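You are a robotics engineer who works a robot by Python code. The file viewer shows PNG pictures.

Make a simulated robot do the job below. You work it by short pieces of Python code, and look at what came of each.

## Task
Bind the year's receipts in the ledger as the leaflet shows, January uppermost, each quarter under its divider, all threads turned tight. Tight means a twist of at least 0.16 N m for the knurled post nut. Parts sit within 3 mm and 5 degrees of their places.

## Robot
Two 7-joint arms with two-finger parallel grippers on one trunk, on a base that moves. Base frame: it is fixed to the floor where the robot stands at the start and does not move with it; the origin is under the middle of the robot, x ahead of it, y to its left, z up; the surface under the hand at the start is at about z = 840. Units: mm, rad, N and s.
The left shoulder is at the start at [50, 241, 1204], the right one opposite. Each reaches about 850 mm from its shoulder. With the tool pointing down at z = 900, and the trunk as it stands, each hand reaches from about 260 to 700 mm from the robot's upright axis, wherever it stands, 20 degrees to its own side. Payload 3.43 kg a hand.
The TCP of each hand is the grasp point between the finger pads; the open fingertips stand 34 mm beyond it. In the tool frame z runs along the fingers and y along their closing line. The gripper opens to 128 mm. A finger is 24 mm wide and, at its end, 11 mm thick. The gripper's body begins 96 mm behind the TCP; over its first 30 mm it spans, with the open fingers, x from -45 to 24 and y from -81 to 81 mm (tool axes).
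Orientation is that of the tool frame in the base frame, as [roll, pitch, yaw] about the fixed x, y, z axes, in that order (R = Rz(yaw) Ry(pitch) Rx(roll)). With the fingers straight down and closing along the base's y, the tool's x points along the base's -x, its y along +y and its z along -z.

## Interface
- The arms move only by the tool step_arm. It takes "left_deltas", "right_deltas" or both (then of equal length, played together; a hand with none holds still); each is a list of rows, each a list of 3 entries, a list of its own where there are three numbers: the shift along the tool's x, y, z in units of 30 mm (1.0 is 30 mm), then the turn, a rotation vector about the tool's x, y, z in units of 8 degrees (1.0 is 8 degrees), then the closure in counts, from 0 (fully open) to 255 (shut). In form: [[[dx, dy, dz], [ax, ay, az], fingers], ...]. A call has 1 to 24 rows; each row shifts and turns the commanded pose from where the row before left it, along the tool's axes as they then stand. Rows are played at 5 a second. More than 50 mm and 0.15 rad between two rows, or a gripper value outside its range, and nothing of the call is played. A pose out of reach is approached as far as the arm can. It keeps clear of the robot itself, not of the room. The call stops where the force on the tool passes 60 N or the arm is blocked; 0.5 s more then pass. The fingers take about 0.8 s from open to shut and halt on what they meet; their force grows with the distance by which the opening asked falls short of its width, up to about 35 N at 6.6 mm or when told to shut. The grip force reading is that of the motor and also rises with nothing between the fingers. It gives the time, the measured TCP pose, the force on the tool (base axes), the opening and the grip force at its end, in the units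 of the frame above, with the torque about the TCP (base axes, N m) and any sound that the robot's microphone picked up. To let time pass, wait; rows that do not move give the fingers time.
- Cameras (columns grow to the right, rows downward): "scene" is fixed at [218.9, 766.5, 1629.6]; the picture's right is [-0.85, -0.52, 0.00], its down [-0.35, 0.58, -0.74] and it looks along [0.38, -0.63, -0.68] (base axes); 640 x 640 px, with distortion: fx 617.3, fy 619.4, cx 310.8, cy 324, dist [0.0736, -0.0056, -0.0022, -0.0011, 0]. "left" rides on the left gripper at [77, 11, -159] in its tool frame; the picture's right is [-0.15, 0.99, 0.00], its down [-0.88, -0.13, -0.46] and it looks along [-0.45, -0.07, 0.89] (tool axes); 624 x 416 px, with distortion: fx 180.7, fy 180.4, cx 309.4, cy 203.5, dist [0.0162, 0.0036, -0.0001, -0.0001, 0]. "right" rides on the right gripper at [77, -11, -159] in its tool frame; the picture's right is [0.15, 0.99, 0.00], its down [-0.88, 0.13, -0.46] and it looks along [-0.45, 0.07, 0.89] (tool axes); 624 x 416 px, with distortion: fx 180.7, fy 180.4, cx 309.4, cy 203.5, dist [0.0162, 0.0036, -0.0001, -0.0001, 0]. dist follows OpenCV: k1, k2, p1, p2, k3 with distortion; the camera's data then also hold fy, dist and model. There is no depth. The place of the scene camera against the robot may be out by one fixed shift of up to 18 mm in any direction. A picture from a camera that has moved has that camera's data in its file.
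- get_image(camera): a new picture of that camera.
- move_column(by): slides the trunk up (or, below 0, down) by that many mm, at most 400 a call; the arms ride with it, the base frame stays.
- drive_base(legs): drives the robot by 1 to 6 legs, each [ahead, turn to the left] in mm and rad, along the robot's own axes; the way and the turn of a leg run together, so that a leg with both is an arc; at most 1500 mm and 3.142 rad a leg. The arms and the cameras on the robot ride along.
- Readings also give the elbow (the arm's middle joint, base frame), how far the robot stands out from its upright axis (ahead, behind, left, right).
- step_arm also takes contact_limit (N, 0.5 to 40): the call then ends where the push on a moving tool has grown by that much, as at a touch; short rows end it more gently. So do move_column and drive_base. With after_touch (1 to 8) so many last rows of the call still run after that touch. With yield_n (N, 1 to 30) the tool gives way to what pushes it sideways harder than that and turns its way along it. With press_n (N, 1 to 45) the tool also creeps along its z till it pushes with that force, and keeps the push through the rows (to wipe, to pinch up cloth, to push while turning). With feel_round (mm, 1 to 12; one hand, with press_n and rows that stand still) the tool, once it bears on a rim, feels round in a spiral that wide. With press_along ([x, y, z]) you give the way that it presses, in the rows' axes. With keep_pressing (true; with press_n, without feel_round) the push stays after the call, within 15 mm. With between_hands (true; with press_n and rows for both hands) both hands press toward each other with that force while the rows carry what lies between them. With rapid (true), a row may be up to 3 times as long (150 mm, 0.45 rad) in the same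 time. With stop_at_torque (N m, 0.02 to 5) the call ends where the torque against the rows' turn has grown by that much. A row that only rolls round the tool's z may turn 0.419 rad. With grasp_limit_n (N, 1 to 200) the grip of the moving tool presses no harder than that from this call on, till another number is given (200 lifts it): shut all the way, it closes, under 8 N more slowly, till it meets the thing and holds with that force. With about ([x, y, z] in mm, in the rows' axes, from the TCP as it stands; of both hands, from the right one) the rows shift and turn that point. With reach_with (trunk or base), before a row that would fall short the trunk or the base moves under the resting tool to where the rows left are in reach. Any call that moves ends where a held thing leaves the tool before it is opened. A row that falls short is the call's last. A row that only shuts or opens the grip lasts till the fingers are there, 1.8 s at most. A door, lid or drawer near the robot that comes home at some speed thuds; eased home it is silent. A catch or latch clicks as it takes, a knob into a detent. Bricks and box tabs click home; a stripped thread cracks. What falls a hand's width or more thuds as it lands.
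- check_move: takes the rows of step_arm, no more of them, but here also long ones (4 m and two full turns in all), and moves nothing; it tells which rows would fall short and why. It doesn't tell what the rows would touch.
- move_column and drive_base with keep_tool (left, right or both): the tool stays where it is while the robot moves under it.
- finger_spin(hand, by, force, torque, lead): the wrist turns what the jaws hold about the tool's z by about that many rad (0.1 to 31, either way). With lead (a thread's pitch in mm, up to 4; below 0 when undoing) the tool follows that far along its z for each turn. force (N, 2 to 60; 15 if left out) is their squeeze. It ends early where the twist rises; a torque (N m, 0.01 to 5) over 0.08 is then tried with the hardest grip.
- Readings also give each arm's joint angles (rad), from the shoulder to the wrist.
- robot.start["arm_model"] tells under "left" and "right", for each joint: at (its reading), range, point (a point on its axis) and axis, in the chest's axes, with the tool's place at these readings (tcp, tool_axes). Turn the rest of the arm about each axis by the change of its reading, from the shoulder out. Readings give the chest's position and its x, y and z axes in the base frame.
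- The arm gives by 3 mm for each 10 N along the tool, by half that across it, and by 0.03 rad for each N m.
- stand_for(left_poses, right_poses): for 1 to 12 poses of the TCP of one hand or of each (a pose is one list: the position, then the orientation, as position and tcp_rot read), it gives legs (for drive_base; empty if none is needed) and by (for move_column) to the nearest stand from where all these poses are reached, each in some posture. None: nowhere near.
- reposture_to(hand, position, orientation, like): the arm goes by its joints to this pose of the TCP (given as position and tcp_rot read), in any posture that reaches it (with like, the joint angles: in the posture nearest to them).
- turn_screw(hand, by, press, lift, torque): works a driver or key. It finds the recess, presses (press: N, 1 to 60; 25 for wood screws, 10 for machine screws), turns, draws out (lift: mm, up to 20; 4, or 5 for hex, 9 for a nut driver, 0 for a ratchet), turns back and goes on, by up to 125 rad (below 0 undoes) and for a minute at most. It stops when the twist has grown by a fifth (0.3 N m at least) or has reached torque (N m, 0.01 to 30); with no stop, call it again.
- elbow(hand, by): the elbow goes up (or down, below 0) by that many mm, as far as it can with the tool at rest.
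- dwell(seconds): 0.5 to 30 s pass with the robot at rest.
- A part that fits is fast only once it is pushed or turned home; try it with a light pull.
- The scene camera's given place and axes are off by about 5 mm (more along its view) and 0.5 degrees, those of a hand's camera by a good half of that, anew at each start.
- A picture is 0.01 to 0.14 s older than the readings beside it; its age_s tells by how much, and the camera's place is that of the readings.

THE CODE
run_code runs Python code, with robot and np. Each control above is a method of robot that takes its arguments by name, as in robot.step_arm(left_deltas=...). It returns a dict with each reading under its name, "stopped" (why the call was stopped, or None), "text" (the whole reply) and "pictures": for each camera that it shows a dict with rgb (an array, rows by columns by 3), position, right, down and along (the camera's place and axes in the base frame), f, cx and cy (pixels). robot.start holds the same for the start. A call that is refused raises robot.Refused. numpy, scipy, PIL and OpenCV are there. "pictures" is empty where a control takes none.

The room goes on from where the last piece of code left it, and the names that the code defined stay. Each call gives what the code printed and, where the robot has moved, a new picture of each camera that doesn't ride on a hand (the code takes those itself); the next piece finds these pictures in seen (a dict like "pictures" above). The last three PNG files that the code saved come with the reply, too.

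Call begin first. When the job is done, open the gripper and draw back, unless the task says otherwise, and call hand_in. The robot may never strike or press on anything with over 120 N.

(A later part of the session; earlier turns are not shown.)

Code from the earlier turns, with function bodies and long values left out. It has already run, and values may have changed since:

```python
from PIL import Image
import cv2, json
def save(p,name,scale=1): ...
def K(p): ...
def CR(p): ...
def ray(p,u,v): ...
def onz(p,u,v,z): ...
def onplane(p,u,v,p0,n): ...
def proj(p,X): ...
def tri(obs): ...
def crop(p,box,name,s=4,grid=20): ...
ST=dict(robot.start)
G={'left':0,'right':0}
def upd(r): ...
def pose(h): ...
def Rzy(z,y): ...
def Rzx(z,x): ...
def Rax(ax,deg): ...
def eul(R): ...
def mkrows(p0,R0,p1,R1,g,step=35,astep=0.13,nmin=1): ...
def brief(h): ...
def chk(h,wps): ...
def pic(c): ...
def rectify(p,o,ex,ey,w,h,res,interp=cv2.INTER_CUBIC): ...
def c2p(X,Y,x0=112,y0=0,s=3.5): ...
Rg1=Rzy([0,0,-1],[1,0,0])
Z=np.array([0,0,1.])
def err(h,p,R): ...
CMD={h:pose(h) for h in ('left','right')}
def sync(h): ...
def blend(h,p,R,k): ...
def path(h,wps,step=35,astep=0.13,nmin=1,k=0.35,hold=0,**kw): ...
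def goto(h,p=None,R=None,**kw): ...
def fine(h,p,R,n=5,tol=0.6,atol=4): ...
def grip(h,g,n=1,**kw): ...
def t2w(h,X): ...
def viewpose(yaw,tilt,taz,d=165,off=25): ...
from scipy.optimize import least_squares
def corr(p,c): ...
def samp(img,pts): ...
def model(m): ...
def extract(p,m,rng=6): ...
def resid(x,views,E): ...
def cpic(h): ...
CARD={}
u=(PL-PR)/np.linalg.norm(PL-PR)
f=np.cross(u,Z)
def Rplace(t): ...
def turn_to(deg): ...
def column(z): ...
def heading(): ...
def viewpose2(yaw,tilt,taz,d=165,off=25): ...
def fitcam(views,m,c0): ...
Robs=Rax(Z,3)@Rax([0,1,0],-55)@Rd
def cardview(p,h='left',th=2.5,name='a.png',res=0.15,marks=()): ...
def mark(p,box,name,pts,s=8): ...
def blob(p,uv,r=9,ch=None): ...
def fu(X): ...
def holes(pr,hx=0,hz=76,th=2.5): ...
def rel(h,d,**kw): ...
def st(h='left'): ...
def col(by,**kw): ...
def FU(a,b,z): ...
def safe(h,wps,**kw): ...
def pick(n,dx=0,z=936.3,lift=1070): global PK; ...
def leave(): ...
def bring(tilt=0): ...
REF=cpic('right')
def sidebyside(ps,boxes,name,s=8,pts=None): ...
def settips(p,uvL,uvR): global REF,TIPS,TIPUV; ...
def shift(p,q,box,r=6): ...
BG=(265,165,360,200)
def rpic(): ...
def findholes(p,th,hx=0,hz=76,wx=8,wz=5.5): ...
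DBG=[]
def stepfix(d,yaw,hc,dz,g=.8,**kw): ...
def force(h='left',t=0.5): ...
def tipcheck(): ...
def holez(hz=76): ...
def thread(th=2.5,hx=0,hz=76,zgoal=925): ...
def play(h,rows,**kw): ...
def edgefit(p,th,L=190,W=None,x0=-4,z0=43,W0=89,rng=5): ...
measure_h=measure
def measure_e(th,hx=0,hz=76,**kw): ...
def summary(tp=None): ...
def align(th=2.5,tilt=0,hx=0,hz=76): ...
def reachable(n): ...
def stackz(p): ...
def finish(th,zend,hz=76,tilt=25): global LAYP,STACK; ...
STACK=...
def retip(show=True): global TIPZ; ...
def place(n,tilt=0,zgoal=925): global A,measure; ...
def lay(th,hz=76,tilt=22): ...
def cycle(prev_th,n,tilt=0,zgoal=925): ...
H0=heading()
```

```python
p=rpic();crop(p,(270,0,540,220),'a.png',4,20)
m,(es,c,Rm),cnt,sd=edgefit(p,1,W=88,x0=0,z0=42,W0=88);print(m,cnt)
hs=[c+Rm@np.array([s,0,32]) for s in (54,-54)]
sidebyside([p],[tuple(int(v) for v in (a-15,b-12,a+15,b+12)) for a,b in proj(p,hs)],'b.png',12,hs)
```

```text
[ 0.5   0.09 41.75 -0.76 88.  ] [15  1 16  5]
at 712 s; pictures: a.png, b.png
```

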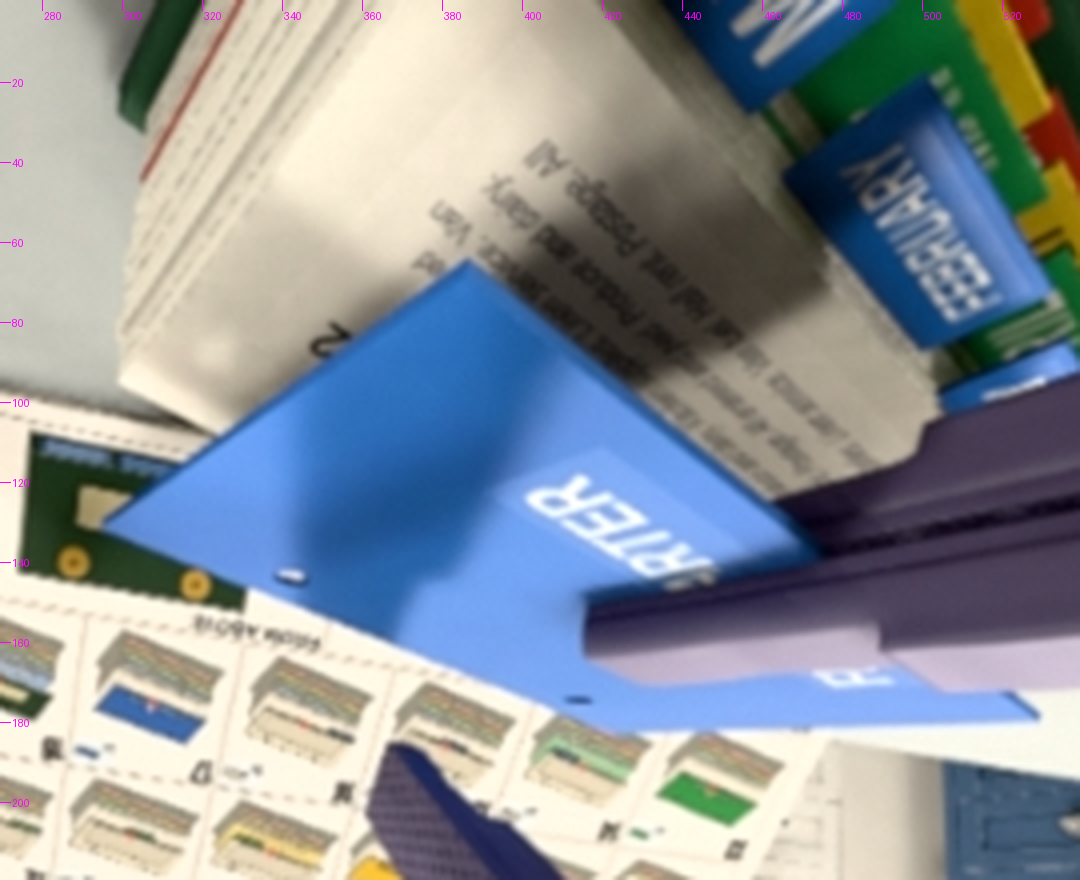

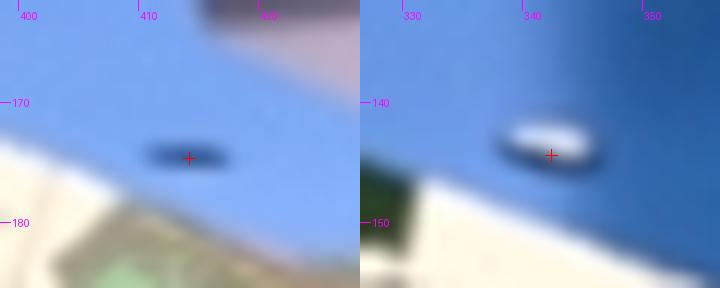

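```python
import inspect
METRIC=[lambda v:200+v[:,0]-v[:,2]]
def edgefit(p,th,L=190,W=None,x0=-4,z0=43,W0=89,rng=5):
    pp,RR=pose('left');img=p['rgb'].astype(float)
    def edges(m):
        Rm=RR@Rax([0,1,0],m[3]);c=pp+RR@np.array([m[0],th+m[1],m[2]]);w=m[4] if W is None else W;ex,ey,ez=Rm.T;l=L if L else m[5]
        return [(c+ez*w/2,ex*l/2,ez),(c-ez*w/2,ex*l/2,-ez),(c+ex*l/2,ez*w/2,ex),(c-ex*l/2,ez*w/2,-ex)],c,Rm
    m=np.array([x0,0,z0,0,W0,200]);o=p['position']
    for it,rg in enumerate((rng+3,rng,rng-1)):
        E=[];es,c,Rm=edges(m)
        for ei,(c0,d,n) in enumerate(es):
            vis=(o-c0)@n>0
            for s in np.linspace(-.92,.92,24):
                if ei==1 and -.5<s<.65: continue
                X=c0+s*d-(RR[:,1]*2*th if vis else 0);a,b,cn=proj(p,[X,X+d*.01,X+n])
                if not(rg+1<a[1]<235 and rg<a[0]<620-rg): continue
                t=(b-a)/np.linalg.norm(b-a);nn=np.array([-t[1],t[0]]);nn*=np.sign(nn@(cn-a))
                ss=np.arange(-rg,rg+.01,.1);v=np.stack([samp(img[...,k],a+ss[:,None]*nn) for k in range(3)],1)
                mn=METRIC[0](v)
                if mn[-8:].min()<165 or mn[-1]-mn[0]<50: continue
                dv=np.convolve(np.gradient(mn),np.ones(9)/9,'same');i=np.argmax(dv);w=np.clip(dv-dv[i]*.4,0,None)*(abs(ss-ss[i])<2.5)
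                E.append((ei,vis,ray(p,*(a+nn*(w@ss/w.sum())))))
        def res(m):
            es,c,Rm=edges(m);r=[]
            for ei,vis,d in E:
                A=es[ei][0]-(RR[:,1]*2*th if vis else 0);N=np.cross(A-o,es[ei][1]);N/=np.linalg.norm(N);r.append(180*N@d)
            return np.r_[r,m[1]*.3,(m[4]-W0)*.02,(m[5]-200)*.002]
        s=least_squares(res,m,loss='soft_l1',f_scale=.4);m=s.x
    return m,edges(m),np.bincount([e[0] for e in E],minlength=4),np.std(s.fun)
m,(es,c,Rm),cnt,sd=edgefit(p,1,W=88,x0=0,z0=42,W0=88);print(m,cnt,sd,proj(p,[c+Rm@np.array([s,0,32]) for s in (54,-54)]))
place('Q1',8,928)
```

```text
[  0.49   0.29  41.62  -0.63  88.   200.  ] [24 10 24 22] 0.3044192973585596 [[414.5  174.85]
 [342.44 144.69]]
  z=951.2 eL=(1.9,-2.4) eR=(1.1,-2.6) dy=0.7 tool=2.6,72.6 n=[24  9 24 22] sd=0.33
  z=941.2 eL=(0.3,-1.3) eR=(0.6,-1.5) dy=0.8 tool=1.6,74.0 n=[24 10 24 23] sd=0.19
  z=941.4 eL=(-1.1,-1.5) eR=(-0.8,-1.8) dy=0.6 tool=1.3,73.9 n=[24 10 24 24] sd=0.20
  z=937.4 eL=(-0.2,-0.6) eR=(-0.0,-0.9) dy=0.2 tool=1.6,74.5 n=[24 10 24 24] sd=0.24
  z=936.2 eL=(-0.5,-0.9) eR=(-0.4,-1.2) dy=0.2 tool=1.3,74.4 n=[24 10 24 24] sd=0.33
  z=935.8 eL=(-0.2,-0.4) eR=(-0.2,-0.7) dy=-0.5 tool=1.2,74.1 n=[24 10 24 24] sd=0.31
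  thread 927.3 [-0.54  0.55  0.15]
Q1 True tcp fu=[-72.26  -0.66 937.6 ] hole=[  3.    -1.08 927.05] F=[-0.6, -0.4, -0.3] M=[0.0, 0.0, 0.0] w=1.0 stop=None
at 719 s; pictures: scene, a.png
```

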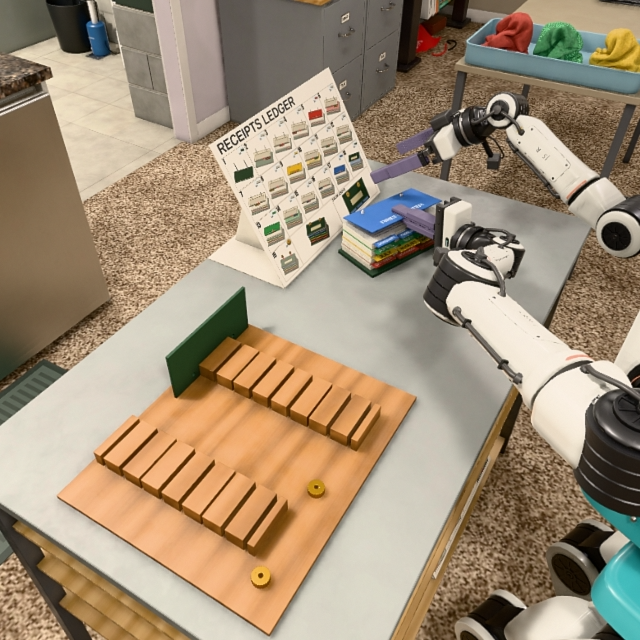

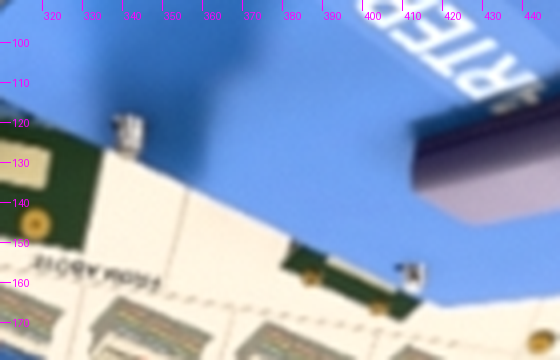

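```python
lay(2);leave();summary(tipcheck())
RP=pose('right')
turn_to(-41);print(heading())
safe('left',[([700,150,1040],Rg1),([775,209,1020],Rg1)],hold=1);c1=cpic('left')
safe('left',[([743,209,1010],Rg1)],hold=1);c2=cpic('left')
safe('left',[([743,150,1010],Rg1)],hold=1);c3=cpic('left')
sidebyside([c1,c2,c3],[(240,20,350,250)],'a.png',4)
```

```text
down tcp fu=[-72.22   0.86 946.7 ] hole=[ -1.9    0.8  917.86] F=[-0.1, -0.3, 0.7] M=[0.01, 0.0, -0.03] w=9.6 stop=None
elbows [412.0, 165.6, 1165.1] [435.7, 239.6, 1198.9]
tip shift [(array([-0.02,  0.3 ]), 0.65), (array([-0.52,  2.81]), 0.56)] bg (array([ 0.14, -0.15]), np.float32(0.9856411))
-41.25383795039637
at 735 s; pictures: scene, c.png, a.png
```

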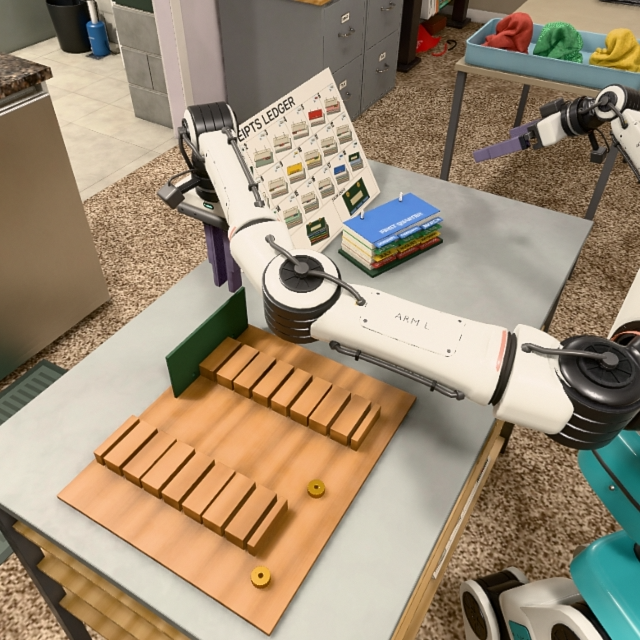

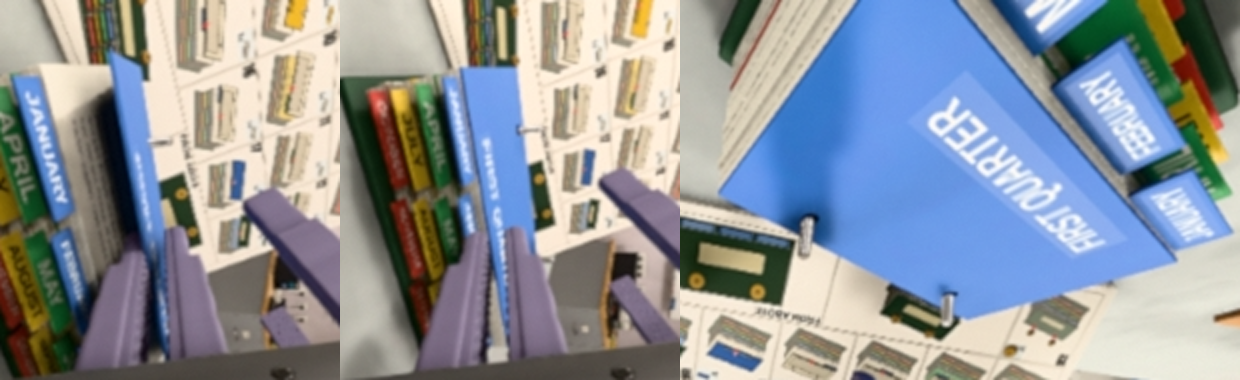

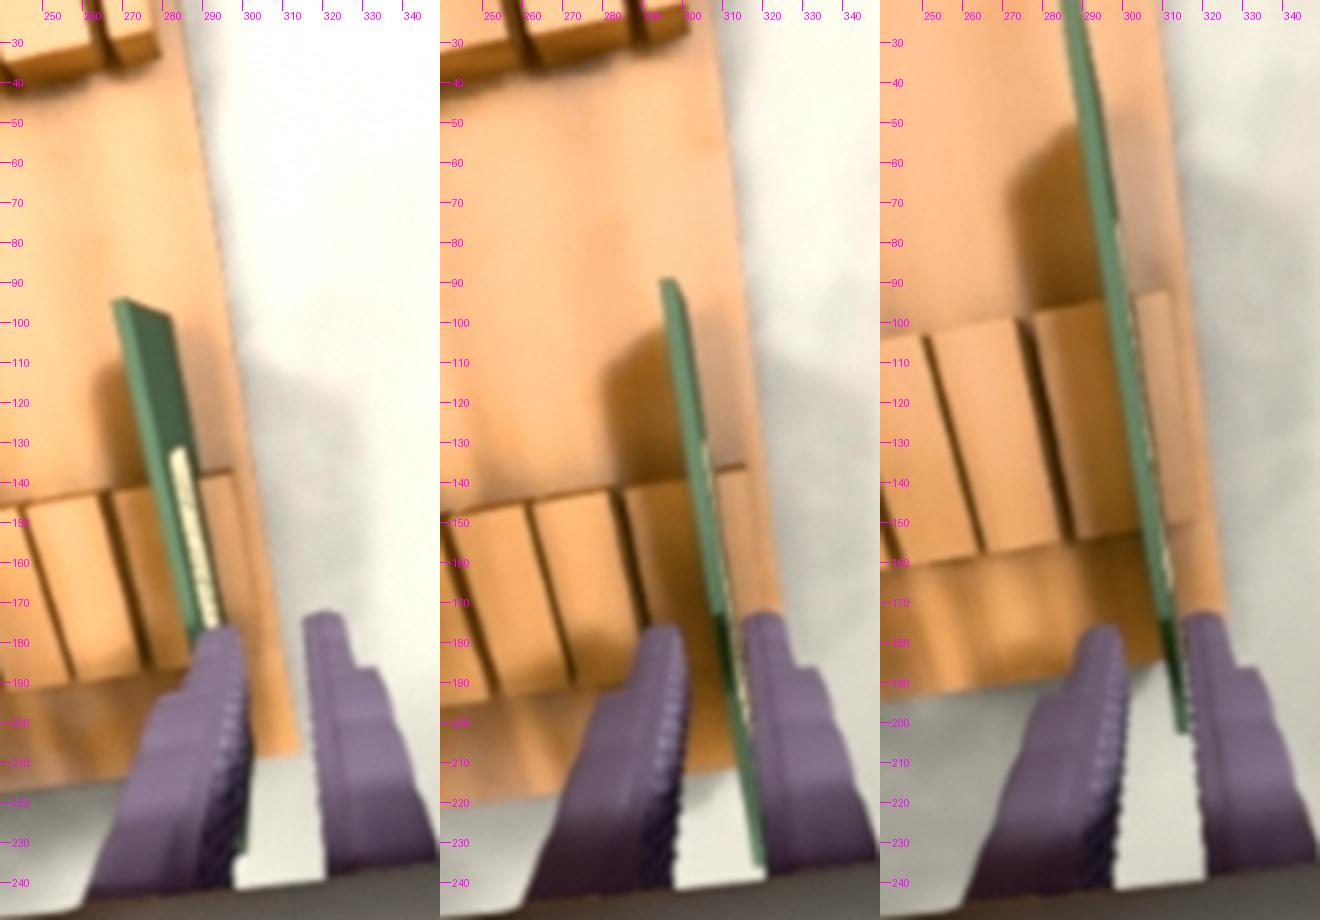

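```python
print(tri([(c1,269.3,94.2),(c2,296.2,89)]),tri([(c2,319.2,235.5),(c3,315,202.6)]))
for z in (938,940,942): print(onz(c2,296.2,89,z),onz(c2,319.2,235.5,z),onz(c3,315,202.6,z))
CARD['Cov']=[743.5,209.]
pick('Cov',z=942)
Image.fromarray(np.hstack([p['rgb'][50:250,240:380] for p in PK])).resize((840,400),Image.LANCZOS).save('b.png')
safe('left',[([590,0,1085],Rg1)])
turn_to(H0);print(heading(),pose('right')[0])
goto('right',RP[0],RP[1]);print(fine('right',RP[0],RP[1],n=4,tol=1,atol=5))
p=cpic('right');print(shift(REF,p,BG))
sidebyside([p],[(325,102,359,136),(396,137,430,171)],'t.png',13,TIPS)
```

```text
(array([744.69, 308.44, 932.59]), [[-0.2, -0.5], [0.1, 0.6]]) (array([743.11, 103.47, 932.2 ]), [[0.3, -0.0], [-0.4, 0.1]])
[744.9  308.51 938.  ] [742.87 107.93 938.  ] [743.96 106.44 938.  ]
[744.99 308.32 940.  ] [742.98 109.46 940.  ] [744.06 107.46 940.  ]
[745.09 308.14 942.  ] [743.09 111.   942.  ] [744.15 108.48 942.  ]
grip Cov (array([0. , 0.8, 0.9]), array([ 1.  , -2.59, -3.2 ])) 4.2 35.0 [2.9, -0.6, -0.1]
lifted 4.2 [0.7, 0.3, -0.9] [490.8, 328.4, 1196.0]
-23.865918896774485 [ 669.5 -348.9  999.2]
(array([ 0.1,  0.3, -0.1]), array([-0.,  0., -1.]))
(array([-0.51, -0.91]), np.float32(0.97243726))
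at 751 s; pictures: scene, b.png, t.png
```

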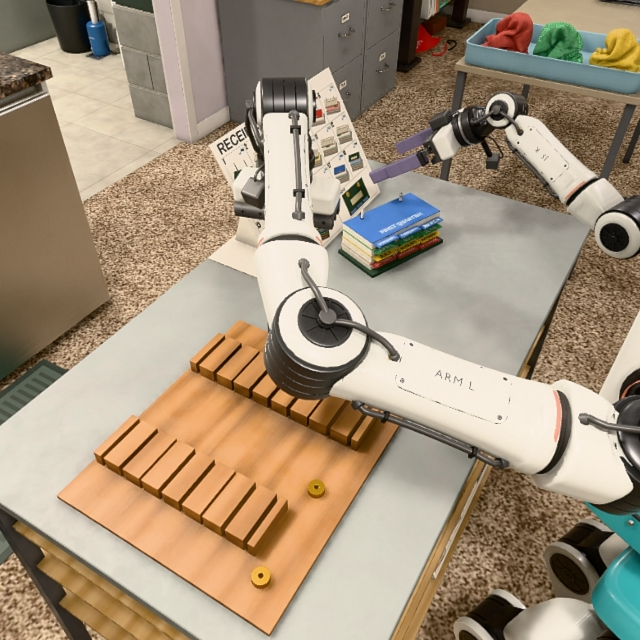

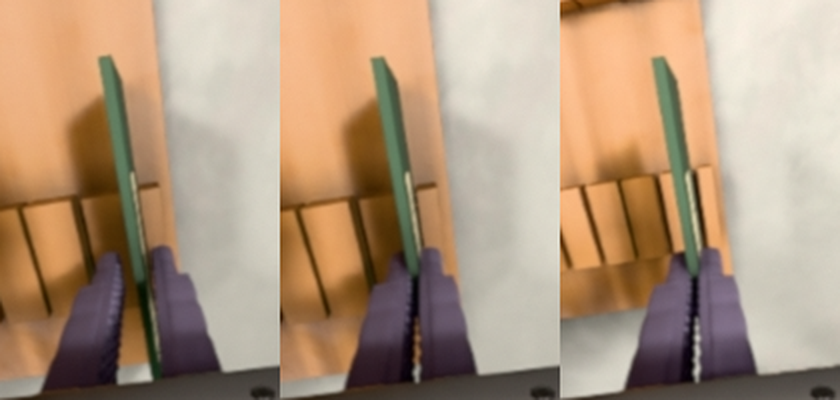

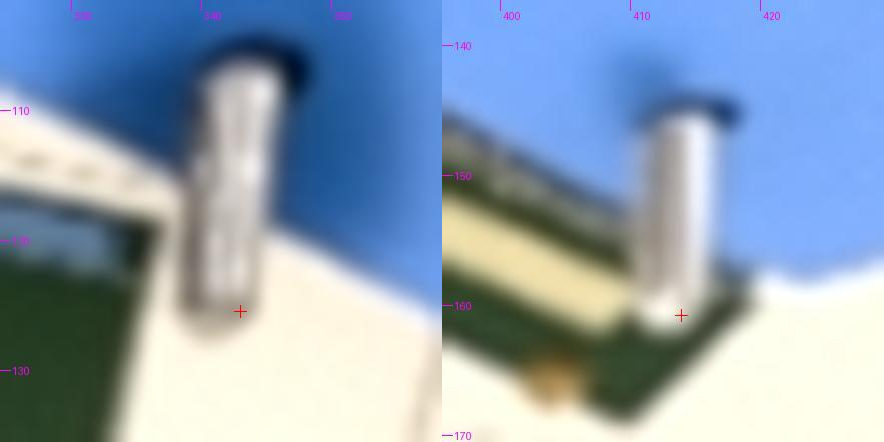

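```python
uvs=[np.array([412.6,159.8]),np.array([340.9,125.0])]
sp=np.linalg.norm(onz(p,*uvs[0],933.5)-onz(p,*uvs[1],933.5));cz=p['position'][2]
TIPZ=cz-(cz-933.5)*108.1/sp;settips(p,*uvs)
bring(9)
R=Rplace(9)
safe('left',[(FU(0,0,964)-R[:,2]*79,R),(FU(0,0,953)-R[:,2]*79,R)],step=15,hold=1)
p=rpic();cardview(p,th=2.5,res=.25,marks=TIPS,name='d.png');crop(p,(270,40,540,220),'a.png',4,20)
```

```text
tips [  1.    53.18 932.48] [  0.68 -54.92 932.48] 108.09999999999997
elbows [435.3, 251.1, 1216.8] [405.4, 149.8, 1160.0] [385.6, 119.7, 1140.3] [-3.7, 107.8, 1135.5]
post in tool [51.97  2.5  78.76]
post in tool [-56.13   2.5   78.64]
at 757 s; pictures: scene, d.png, a.png
```

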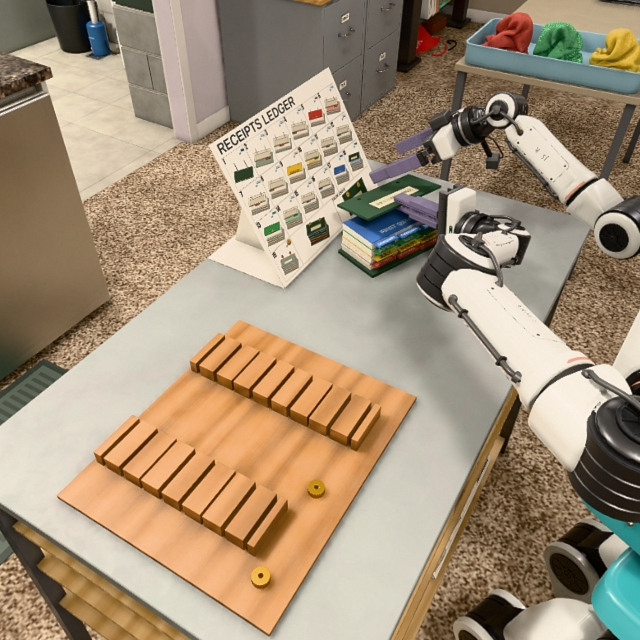

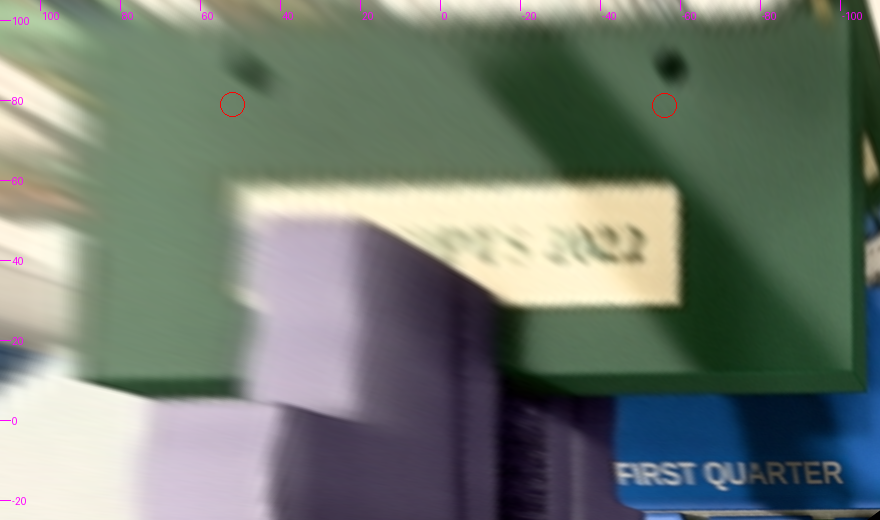

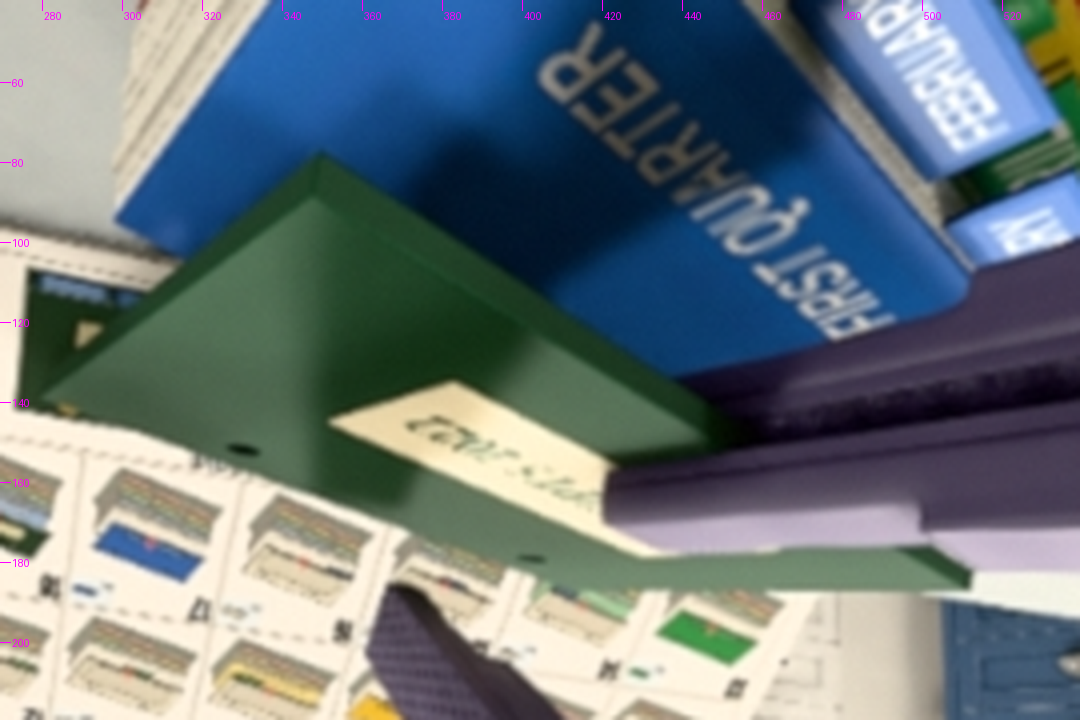

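```python
measure=measure_h
try:
    A=align(2.3,5,-2,89.3);print(st())
except Exception as e: print(e)
Image.fromarray(np.hstack(DBG)).save('h.png')
```

```text
z=949.5 eL=(-1.0,-3.2) eR=(-2.1,-3.5) sp=106.8 tool=-2.5,91.5 sc=[80, 33]
  z=943.0 eL=(-1.4,-1.3) eR=(-1.5,-1.8) sp=106.2 tool=-2.8,89.6 sc=[72, 27]
  z=941.7 eL=(0.1,0.9) eR=(0.6,-0.2) sp=105.0 tool=-3.7,89.5 sc=[71, 21]
holes not found
at 759 s; pictures: scene, h.png
```

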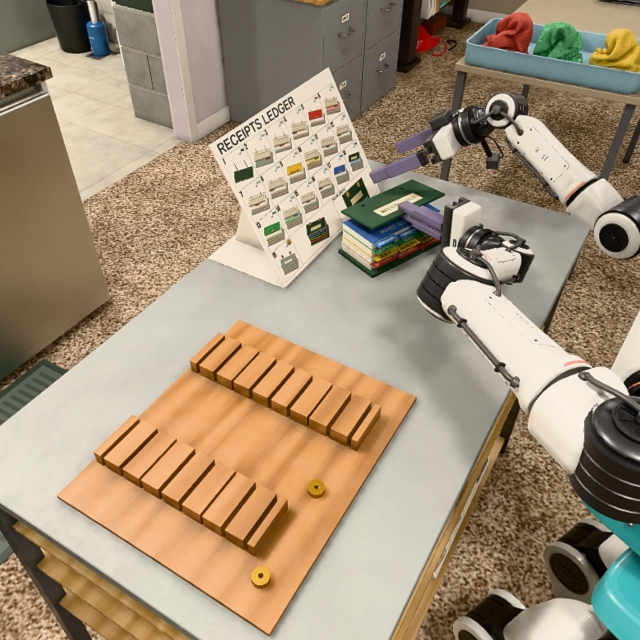

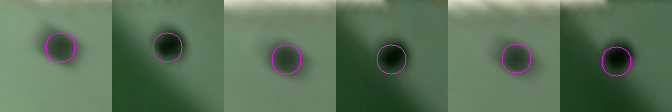

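```python
def findholes(p,th,hx=0,hz=76,wx=8,wz=5.5):
    pp,RR=pose('left');res=.25;out=[];ims=[]
    for s in (54,-54):
        o=pp+RR[:,1]*th+RR[:,0]*(hx+s+14)+RR[:,2]*(hz+14)
        im=rectify(p,o,-RR[:,0],-RR[:,2],28,28,res).astype(float);ims.append(im)
        c=(np.arange(im.shape[0])*res-14);XX,ZZ=np.meshgrid(c,c)
        D=-np.log(np.minimum(im[...,1],150)+10)*150
        kk=np.arange(-26,27)*res;rr=np.hypot(*np.meshgrid(kk,kk));disc=(rr<3.6)*1.;ring=((rr>4.2)&(rr<6))*1.
        F=cv2.filter2D(D,-1,disc/disc.sum()-ring/ring.sum(),borderType=cv2.BORDER_REPLICATE)
        F[(abs(XX)>wx)|(abs(ZZ)>wz)]=-1e3;j,i=np.unravel_index(F.argmax(),F.shape)
        w=np.clip(F-F.max()*.8,0,None)*(np.hypot(XX-c[i],ZZ-c[j])<3);cx=(w*XX).sum()/w.sum();cz=(w*ZZ).sum()/w.sum()
        out.append((pp+RR[:,1]*th+RR[:,0]*(hx+s-cx)+RR[:,2]*(hz-cz),F.max()))
        cv2.circle(im,(int(round((cx+14)/res)),int(round((cz+14)/res))),15,(255,0,255),1)
    return np.array([o[0] for o in out]),[round(o[1]) for o in out],np.hstack(ims).clip(0,255).astype(np.uint8)
DBG.clear()
d,yaw,hc,l,em,sp,sc=measure(.8,-1,91.5)
for zt in (938.5,937,936.5):
    stepfix(d,yaw,hc,min(-.5,zt-hc[2]),g=.6,hold=1,contact_limit=4)
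    d,yaw,hc,l,em,sp,sc=measure(.8,-1,91.5,wx=6.5,wz=5.5)
    if em<.7 or ST['stopped']: break
print(st(),holez(91))
Image.fromarray(np.hstack(DBG)).save('h.png')
```

```text
z=942.9 eL=(-0.4,0.3) eR=(-1.2,0.3) sp=108.0 tool=-1.1,92.8 sc=[59, 117]
  z=939.3 eL=(-0.5,-0.2) eR=(-0.7,0.1) sp=109.3 tool=1.0,93.2 sc=[70, 124]
  z=936.7 eL=(-0.6,-0.3) eR=(-0.8,0.2) sp=109.9 tool=-0.0,94.2 sc=[67, 120]
  z=934.5 eL=(-0.5,-1.8) eR=(-1.3,-1.3) sp=110.0 tool=3.5,95.3 sc=[80, 104]
tcp fu=[-91.68   0.1  941.5 ] hole=[-15.97  -0.63 934.96] F=[0.3, 0.1, -0.3] M=[0.02, 0.05, 0.02] w=4.2 stop=None 933.665193350248
at 761 s; pictures: scene, h.png
```

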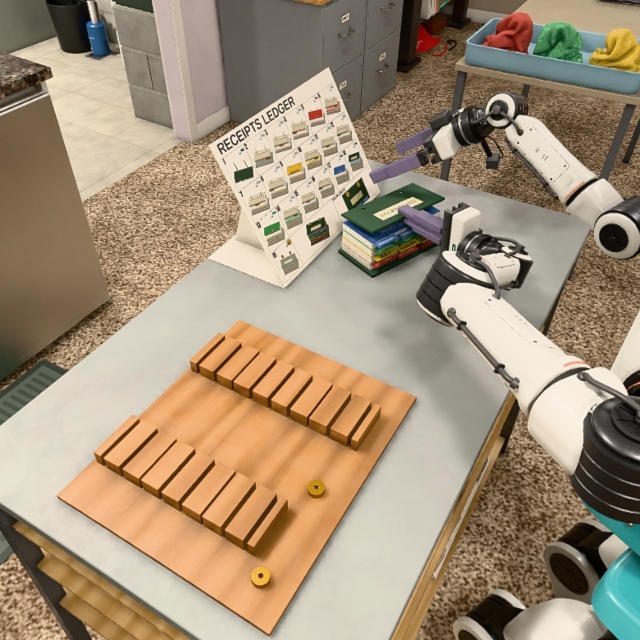

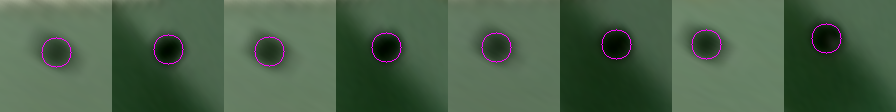

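```python
print(upd(robot.dwell(seconds=.5))['left_mean force'])
stepfix(d,yaw,hc,-0.3,g=.5,hold=1,contact_limit=3)
d,yaw,hc,l,em,sp,sc=measure(2,-1,91.5,wx=6.5,wz=5.5)
r=rel('left',-Z*7,step=1.2,contact_limit=3,k=0,hold=1);print(st(),holez(91),upd(robot.dwell(seconds=.5))['left_mean force'])
crop(rpic(),(310,90,450,180),'a.png',6,10);crop(cpic('left'),(240,60,360,250),'b.png',4,20)
```

```text
[0.2, -0.14, -0.93]
  z=934.1 eL=(-0.4,0.2) eR=(-0.3,0.3) sp=108.6 tool=-2.3,92.1 sc=[80, 101]
tcp fu=[-92.75   1.18 936.8 ] hole=[-17.01   0.29 930.56] F=[3.3, 0.5, -0.2] M=[-0.01, -0.01, 0.17] w=4.2 stop=None 929.3278877740149 [1.9, 0.71, -0.31]
at 765 s; pictures: scene, a.png, b.png
```

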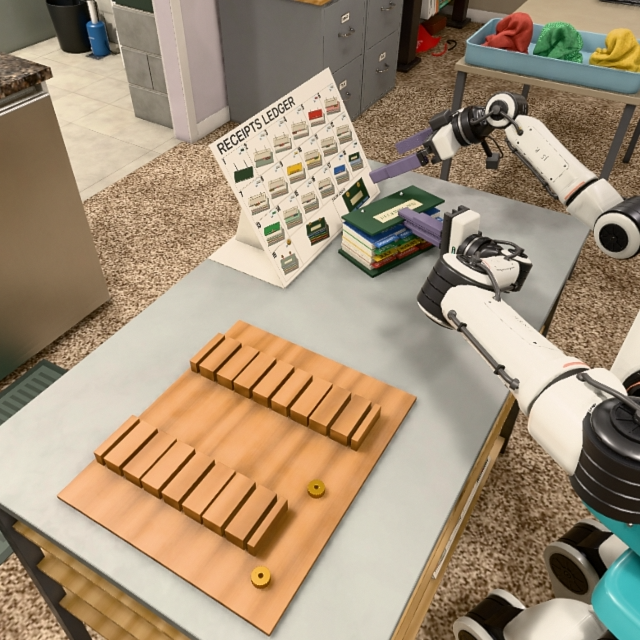

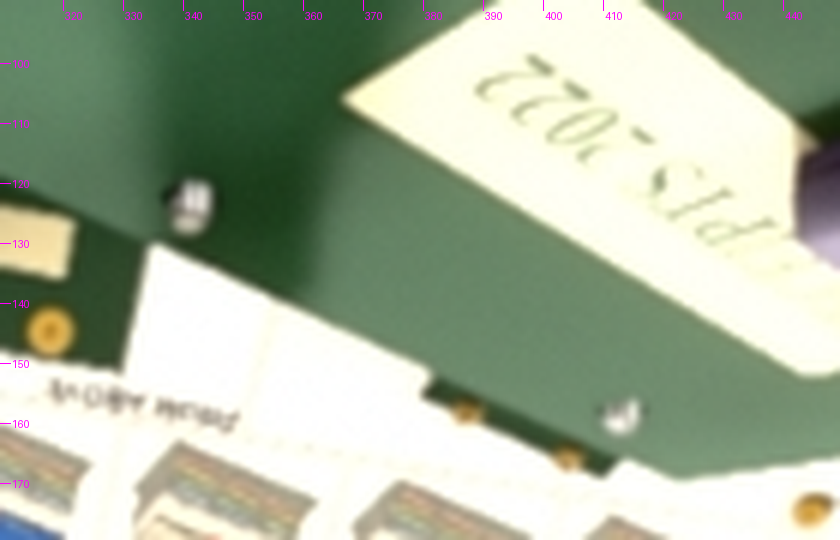

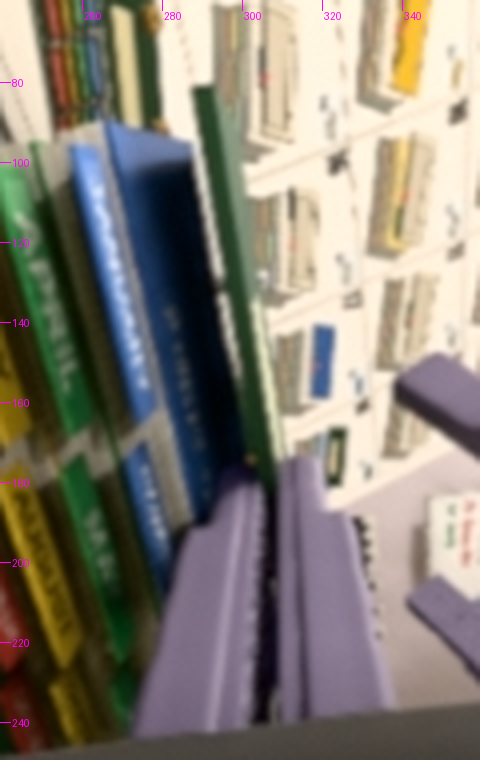

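```python
def about(h,pt_tool,Rw,d=(0,0,0),**kw):
    p0,R0=CMD[h];c=p0+R0@np.array(pt_tool,float);R1=Rw@R0
    return goto(h,c+np.array(d)-R1@np.array(pt_tool,float),R1,**kw)
about('left',[0,0,34],Rax(u,4),f*1.0+u*.3,nmin=4,k=0,contact_limit=4,hold=1);print(st(),holez(91))
G['left']=231
about('left',[0,0,34],Rax(u,5),Z*1,nmin=5,k=0,contact_limit=5,hold=2);print(st(),holez(91))
a=cpic('left');crop(rpic(),(280,60,480,200),'a.png',4,20)
```

```text
STOP stopped in row 5 (left hand): the force on the tool changed by as much as w
tcp fu=[-91.23   1.13 940.1 ] hole=[-16.14   0.7  928.35] F=[0.6, 0.7, 0.0] M=[0.03, -0.05, 0.1] w=4.2 stop=stopped in row 5 (left hand): the force on the tool changed by as much as was asked; the commanded pose now lies on the row's line, as far along as the tool got 926.0330991917809
tcp fu=[-90.63   1.26 943.3 ] hole=[-16.87   0.89 925.  ] F=[-0.1, -0.1, -1.3] M=[0.01, -0.02, 0.0] w=11.9 stop=None 921.3860051419227
at 769 s; pictures: scene, a.png
```

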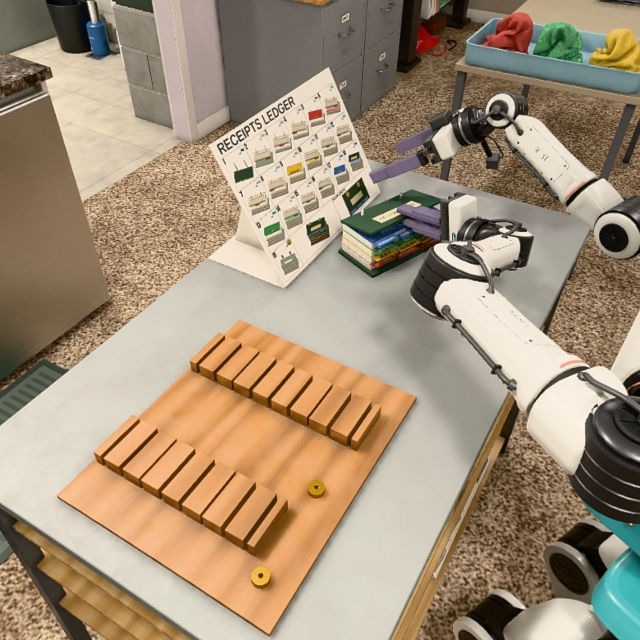

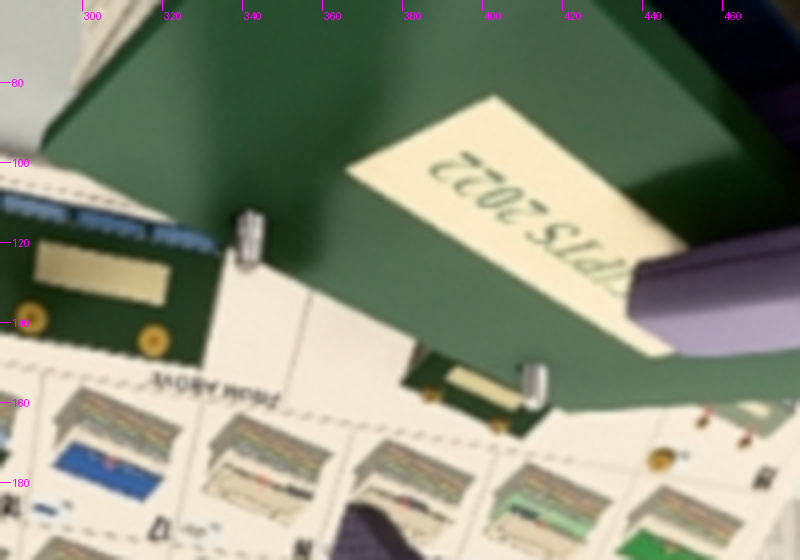

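```python
rel('left',-f*55,step=4,contact_limit=4,k=0,hold=1);print(st())
b=cpic('left');crop(b,(200,50,400,250),'b.png',4,20)
leave();crop(rpic(),(270,0,560,200),'a.png',4,20)
```

```text
tcp fu=[-143.92    2.37  942.8 ] hole=[-70.16   2.   924.5 ] F=[0.0, -0.2, 0.2] M=[0.0, 0.01, -0.01] w=11.9 stop=None
elbows [414.2, 166.7, 1170.6] [436.1, 234.7, 1194.8]
at 776 s; pictures: scene, b.png, a.png
```

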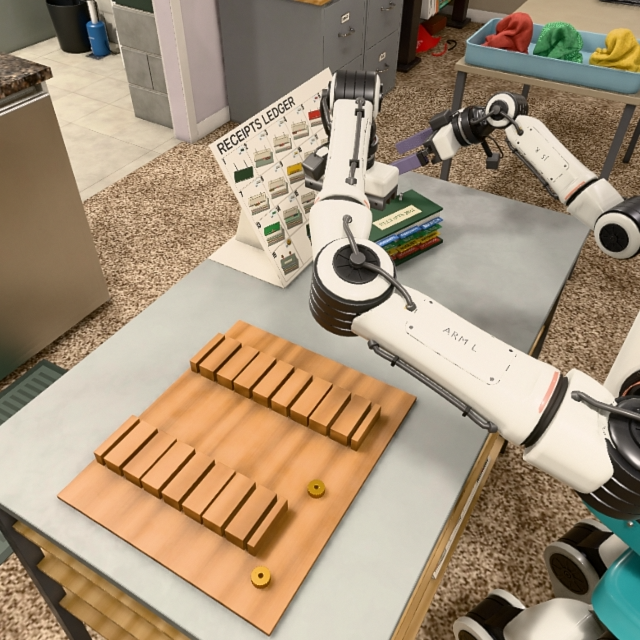

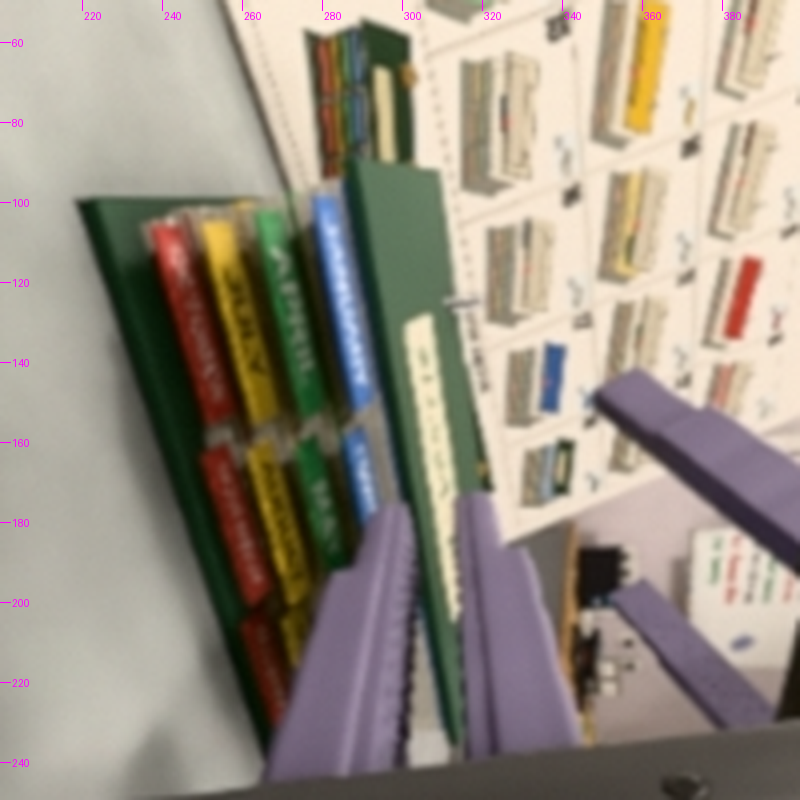

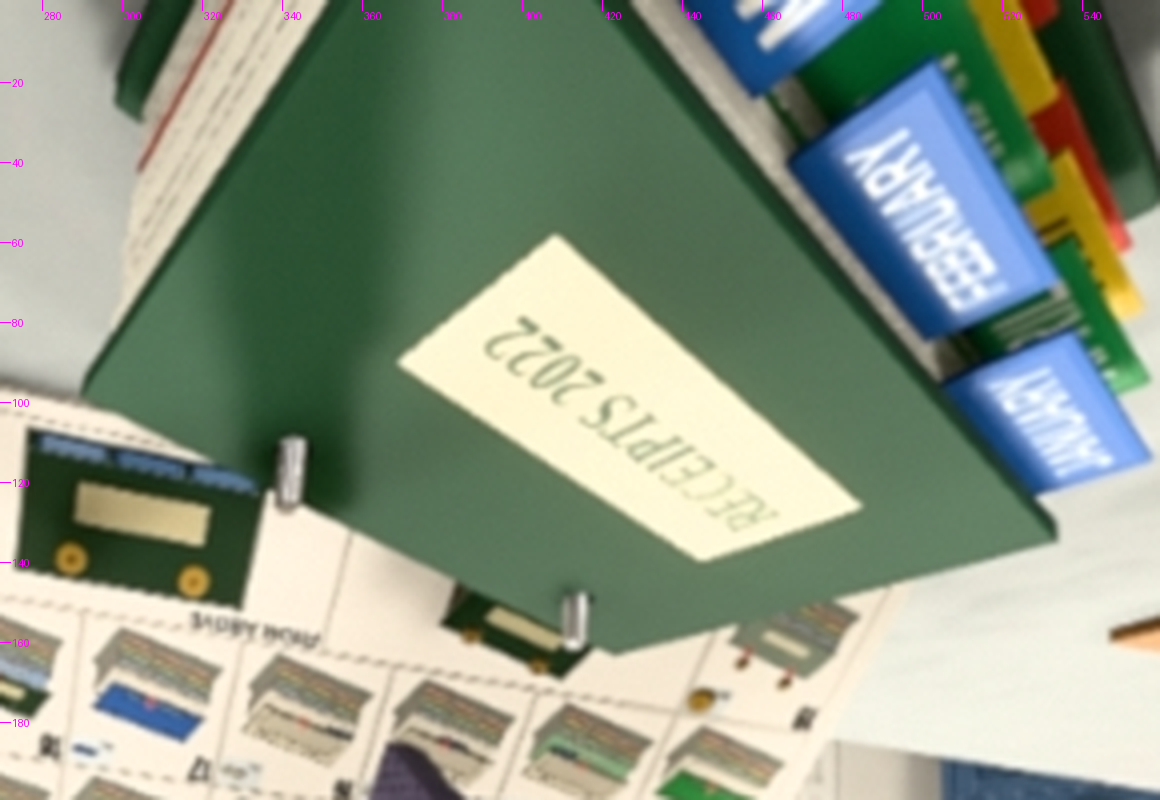

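```python
safe('right',[([560,-400,1060],Robs),([400,-400,1080],Robs)])
safe('left',[([500,100,1060],Rg1)])
column(1200)
print(ST['stands out'],ST['right_elbow'],brief('left'),brief('right'))
def Rdown(yaw): return Rax(Z,yaw)@Rg1
print(robot.stand_for(left_poses=[[687,-227,960]+eul(Rg1),[647,-327,960]+eul(Rg1),[450,487,880]+eul(Rg1),[455,338,880]+eul(Rg1)])['text'])
```

```text
[639.0, 280.0, 491.0, 435.0] [108.5, -316.0, 1007.6] left p=[ 497.8  102.8 1122.6] z=[ 0.  0. -1.] y=[1. 0. 0.] F=[0.0, -0.8, -0.7] M=[0.0, -0.01, 0.02] w=18.3 g=0.1 q=[1.92, 0.71, -1.543, 1.655, 1.859, -1.799, -0.173] stop=None right p=[ 399.7 -401.7 1143.7] z=[ 0.82  0.04 -0.57] y=[-0.05  1.   -0.  ] F=[-0.3, 0.5, -0.3] M=[0.01, -0.02, 0.02] w=127.9 g=0.0 q=[0.806, 0.314, 0.26, 1.89, -2.403, 1.887, 2.834] stop=None
legs: [[0.0, -1.107], [167.7, 0.0], [0.0, 0.583]]
by: 0.0
at 781 s; pictures: scene
```

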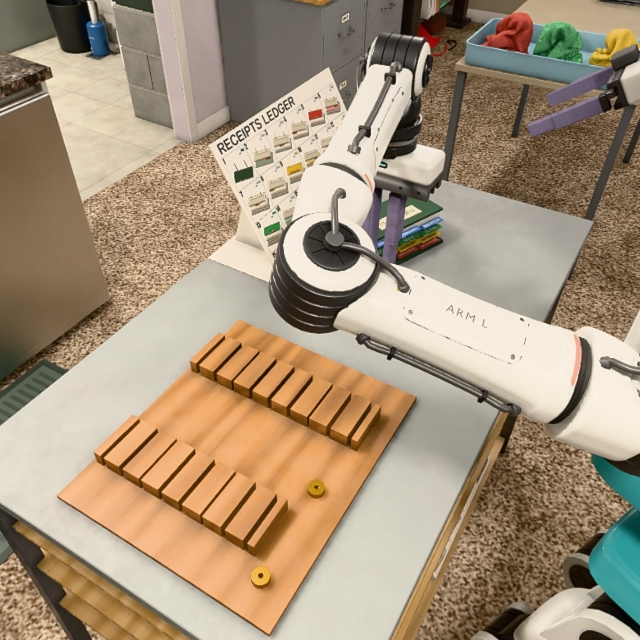

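```python
turn_to(-91);print(heading(),ST['chest position'])
r=upd(robot.drive_base(legs=[[240,0]]));print(r['stopped'],ST['chest position'])
turn_to(-47);print(heading(),ST['chest position'])
for h in CMD: sync(h)
print(brief('left'),brief('right'))
for P in ([687,-227,1000],[647,-327,1000],[450,487,960],[455,338,960]):
    print(P,chk('left',[(P,Rg1),(np.array(P)-Z*(50 if P[1]<0 else 82),Rg1)])['text'][:200])
```

```text
-90.42398102944277 [-2.8, 108.8, 1200.4]
None [-6.4, -123.6, 1199.7]
-48.53918397599905 [-6.6, -123.5, 1199.8]
left p=[ 446.4 -337.4 1122.9] z=[ 0. -0. -1.] y=[ 0.91 -0.42  0.  ] F=[0.7, 0.4, -0.3] M=[0.02, 0.0, -0.02] w=18.3 g=0.1 q=[1.918, 0.71, -1.539, 1.653, 1.859, -1.803, -0.173] stop=None right p=[ 147.5 -754.7 1143.7] z=[ 0.76 -0.3  -0.57] y=[0.37 0.93 0.  ] F=[0.6, 0.4, 0.7] M=[-0.03, 0.01, 0.06] w=127.9 g=0.1 q=[0.805, 0.318, 0.264, 1.888, -2.4, 1.885, 2.833] stop=None
[687, -227, 1000] every row is in reach
[647, -327, 1000] every row is in reach
[450, 487, 960] left hand would fall short: row 5, 6, 7 (row 5: joint 2, 6 at its end (1 is at the shoulder); short by 135.0 mm and 0.07 rad; another posture of the arm reaches the last pose; with reach_with the robo
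[455, 338, 960] left hand would fall short: row 5, 6 (row 5: joint 2, 6 at its end (1 is at the shoulder); short by 134.0 mm and 0.07 rad; another posture of the arm reaches the last pose; with reach_with the robot l
at 789 s; pictures: scene
```

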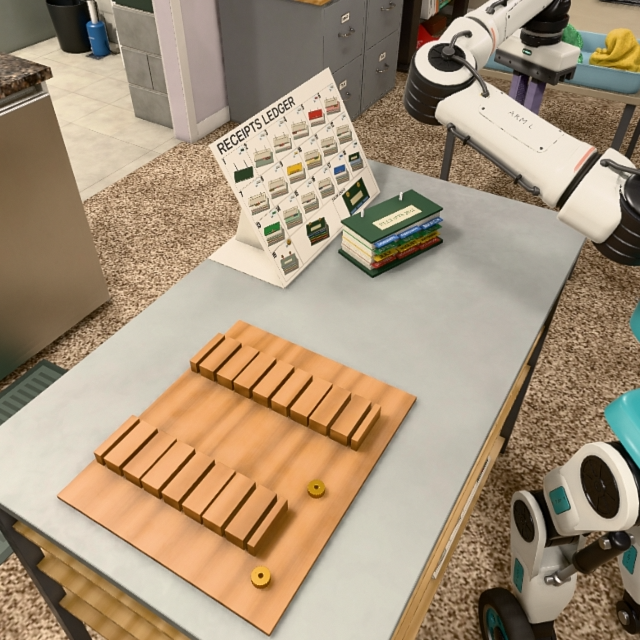

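```python
HN=heading()
turn_to(-5);print(heading(),brief('left'))
G['left']=175
for P in ([450,487,960],[455,338,960]):
    print(P,chk('left',[(P,Rg1),(np.array(P)-Z*82,Rg1)])['text'][:200])
Rn=Rdown(90)
safe('left',[([455,338,1000],Rn),([455,338,940],Rn)],hold=1);n1=cpic('left');print(brief('left'))
safe('left',[([455,338,940],Rg1)],hold=1);n2=cpic('left');print(brief('left'))
sidebyside([n1,n2],[(230,90,390,230)],'a.png',4.5)
```

```text
-5.451196107007767 left p=[ 473.4   28.9 1124.4] z=[-0.  0. -1.] y=[ 0.95  0.32 -0.  ] F=[-0.7, 0.0, -0.6] M=[-0.02, -0.01, -0.02] w=18.3 g=0.1 q=[1.918, 0.709, -1.539, 1.653, 1.859, -1.803, -0.171] stop=None
[450, 487, 960] every row is in reach
[455, 338, 960] every row is in reach
left p=[454.  336.9 935.8] z=[ 0. -0. -1.] y=[ 0.  1. -0.] F=[-0.7, -0.9, 0.3] M=[-0.05, -0.01, 0.0] w=40.2 g=0.0 q=[1.588, 1.419, -1.686, 1.63, 1.566, -1.47, 0.305] stop=None
left p=[454.1 336.7 939.6] z=[ 0.   -0.01 -1.  ] y=[1. 0. 0.] F=[1.1, 0.7, -0.1] M=[0.0, 0.0, -0.03] w=40.2 g=0.1 q=[1.517, 1.421, -1.604, 1.623, 1.562, -1.48, -1.269] stop=None
at 797 s; pictures: scene, a.png
```

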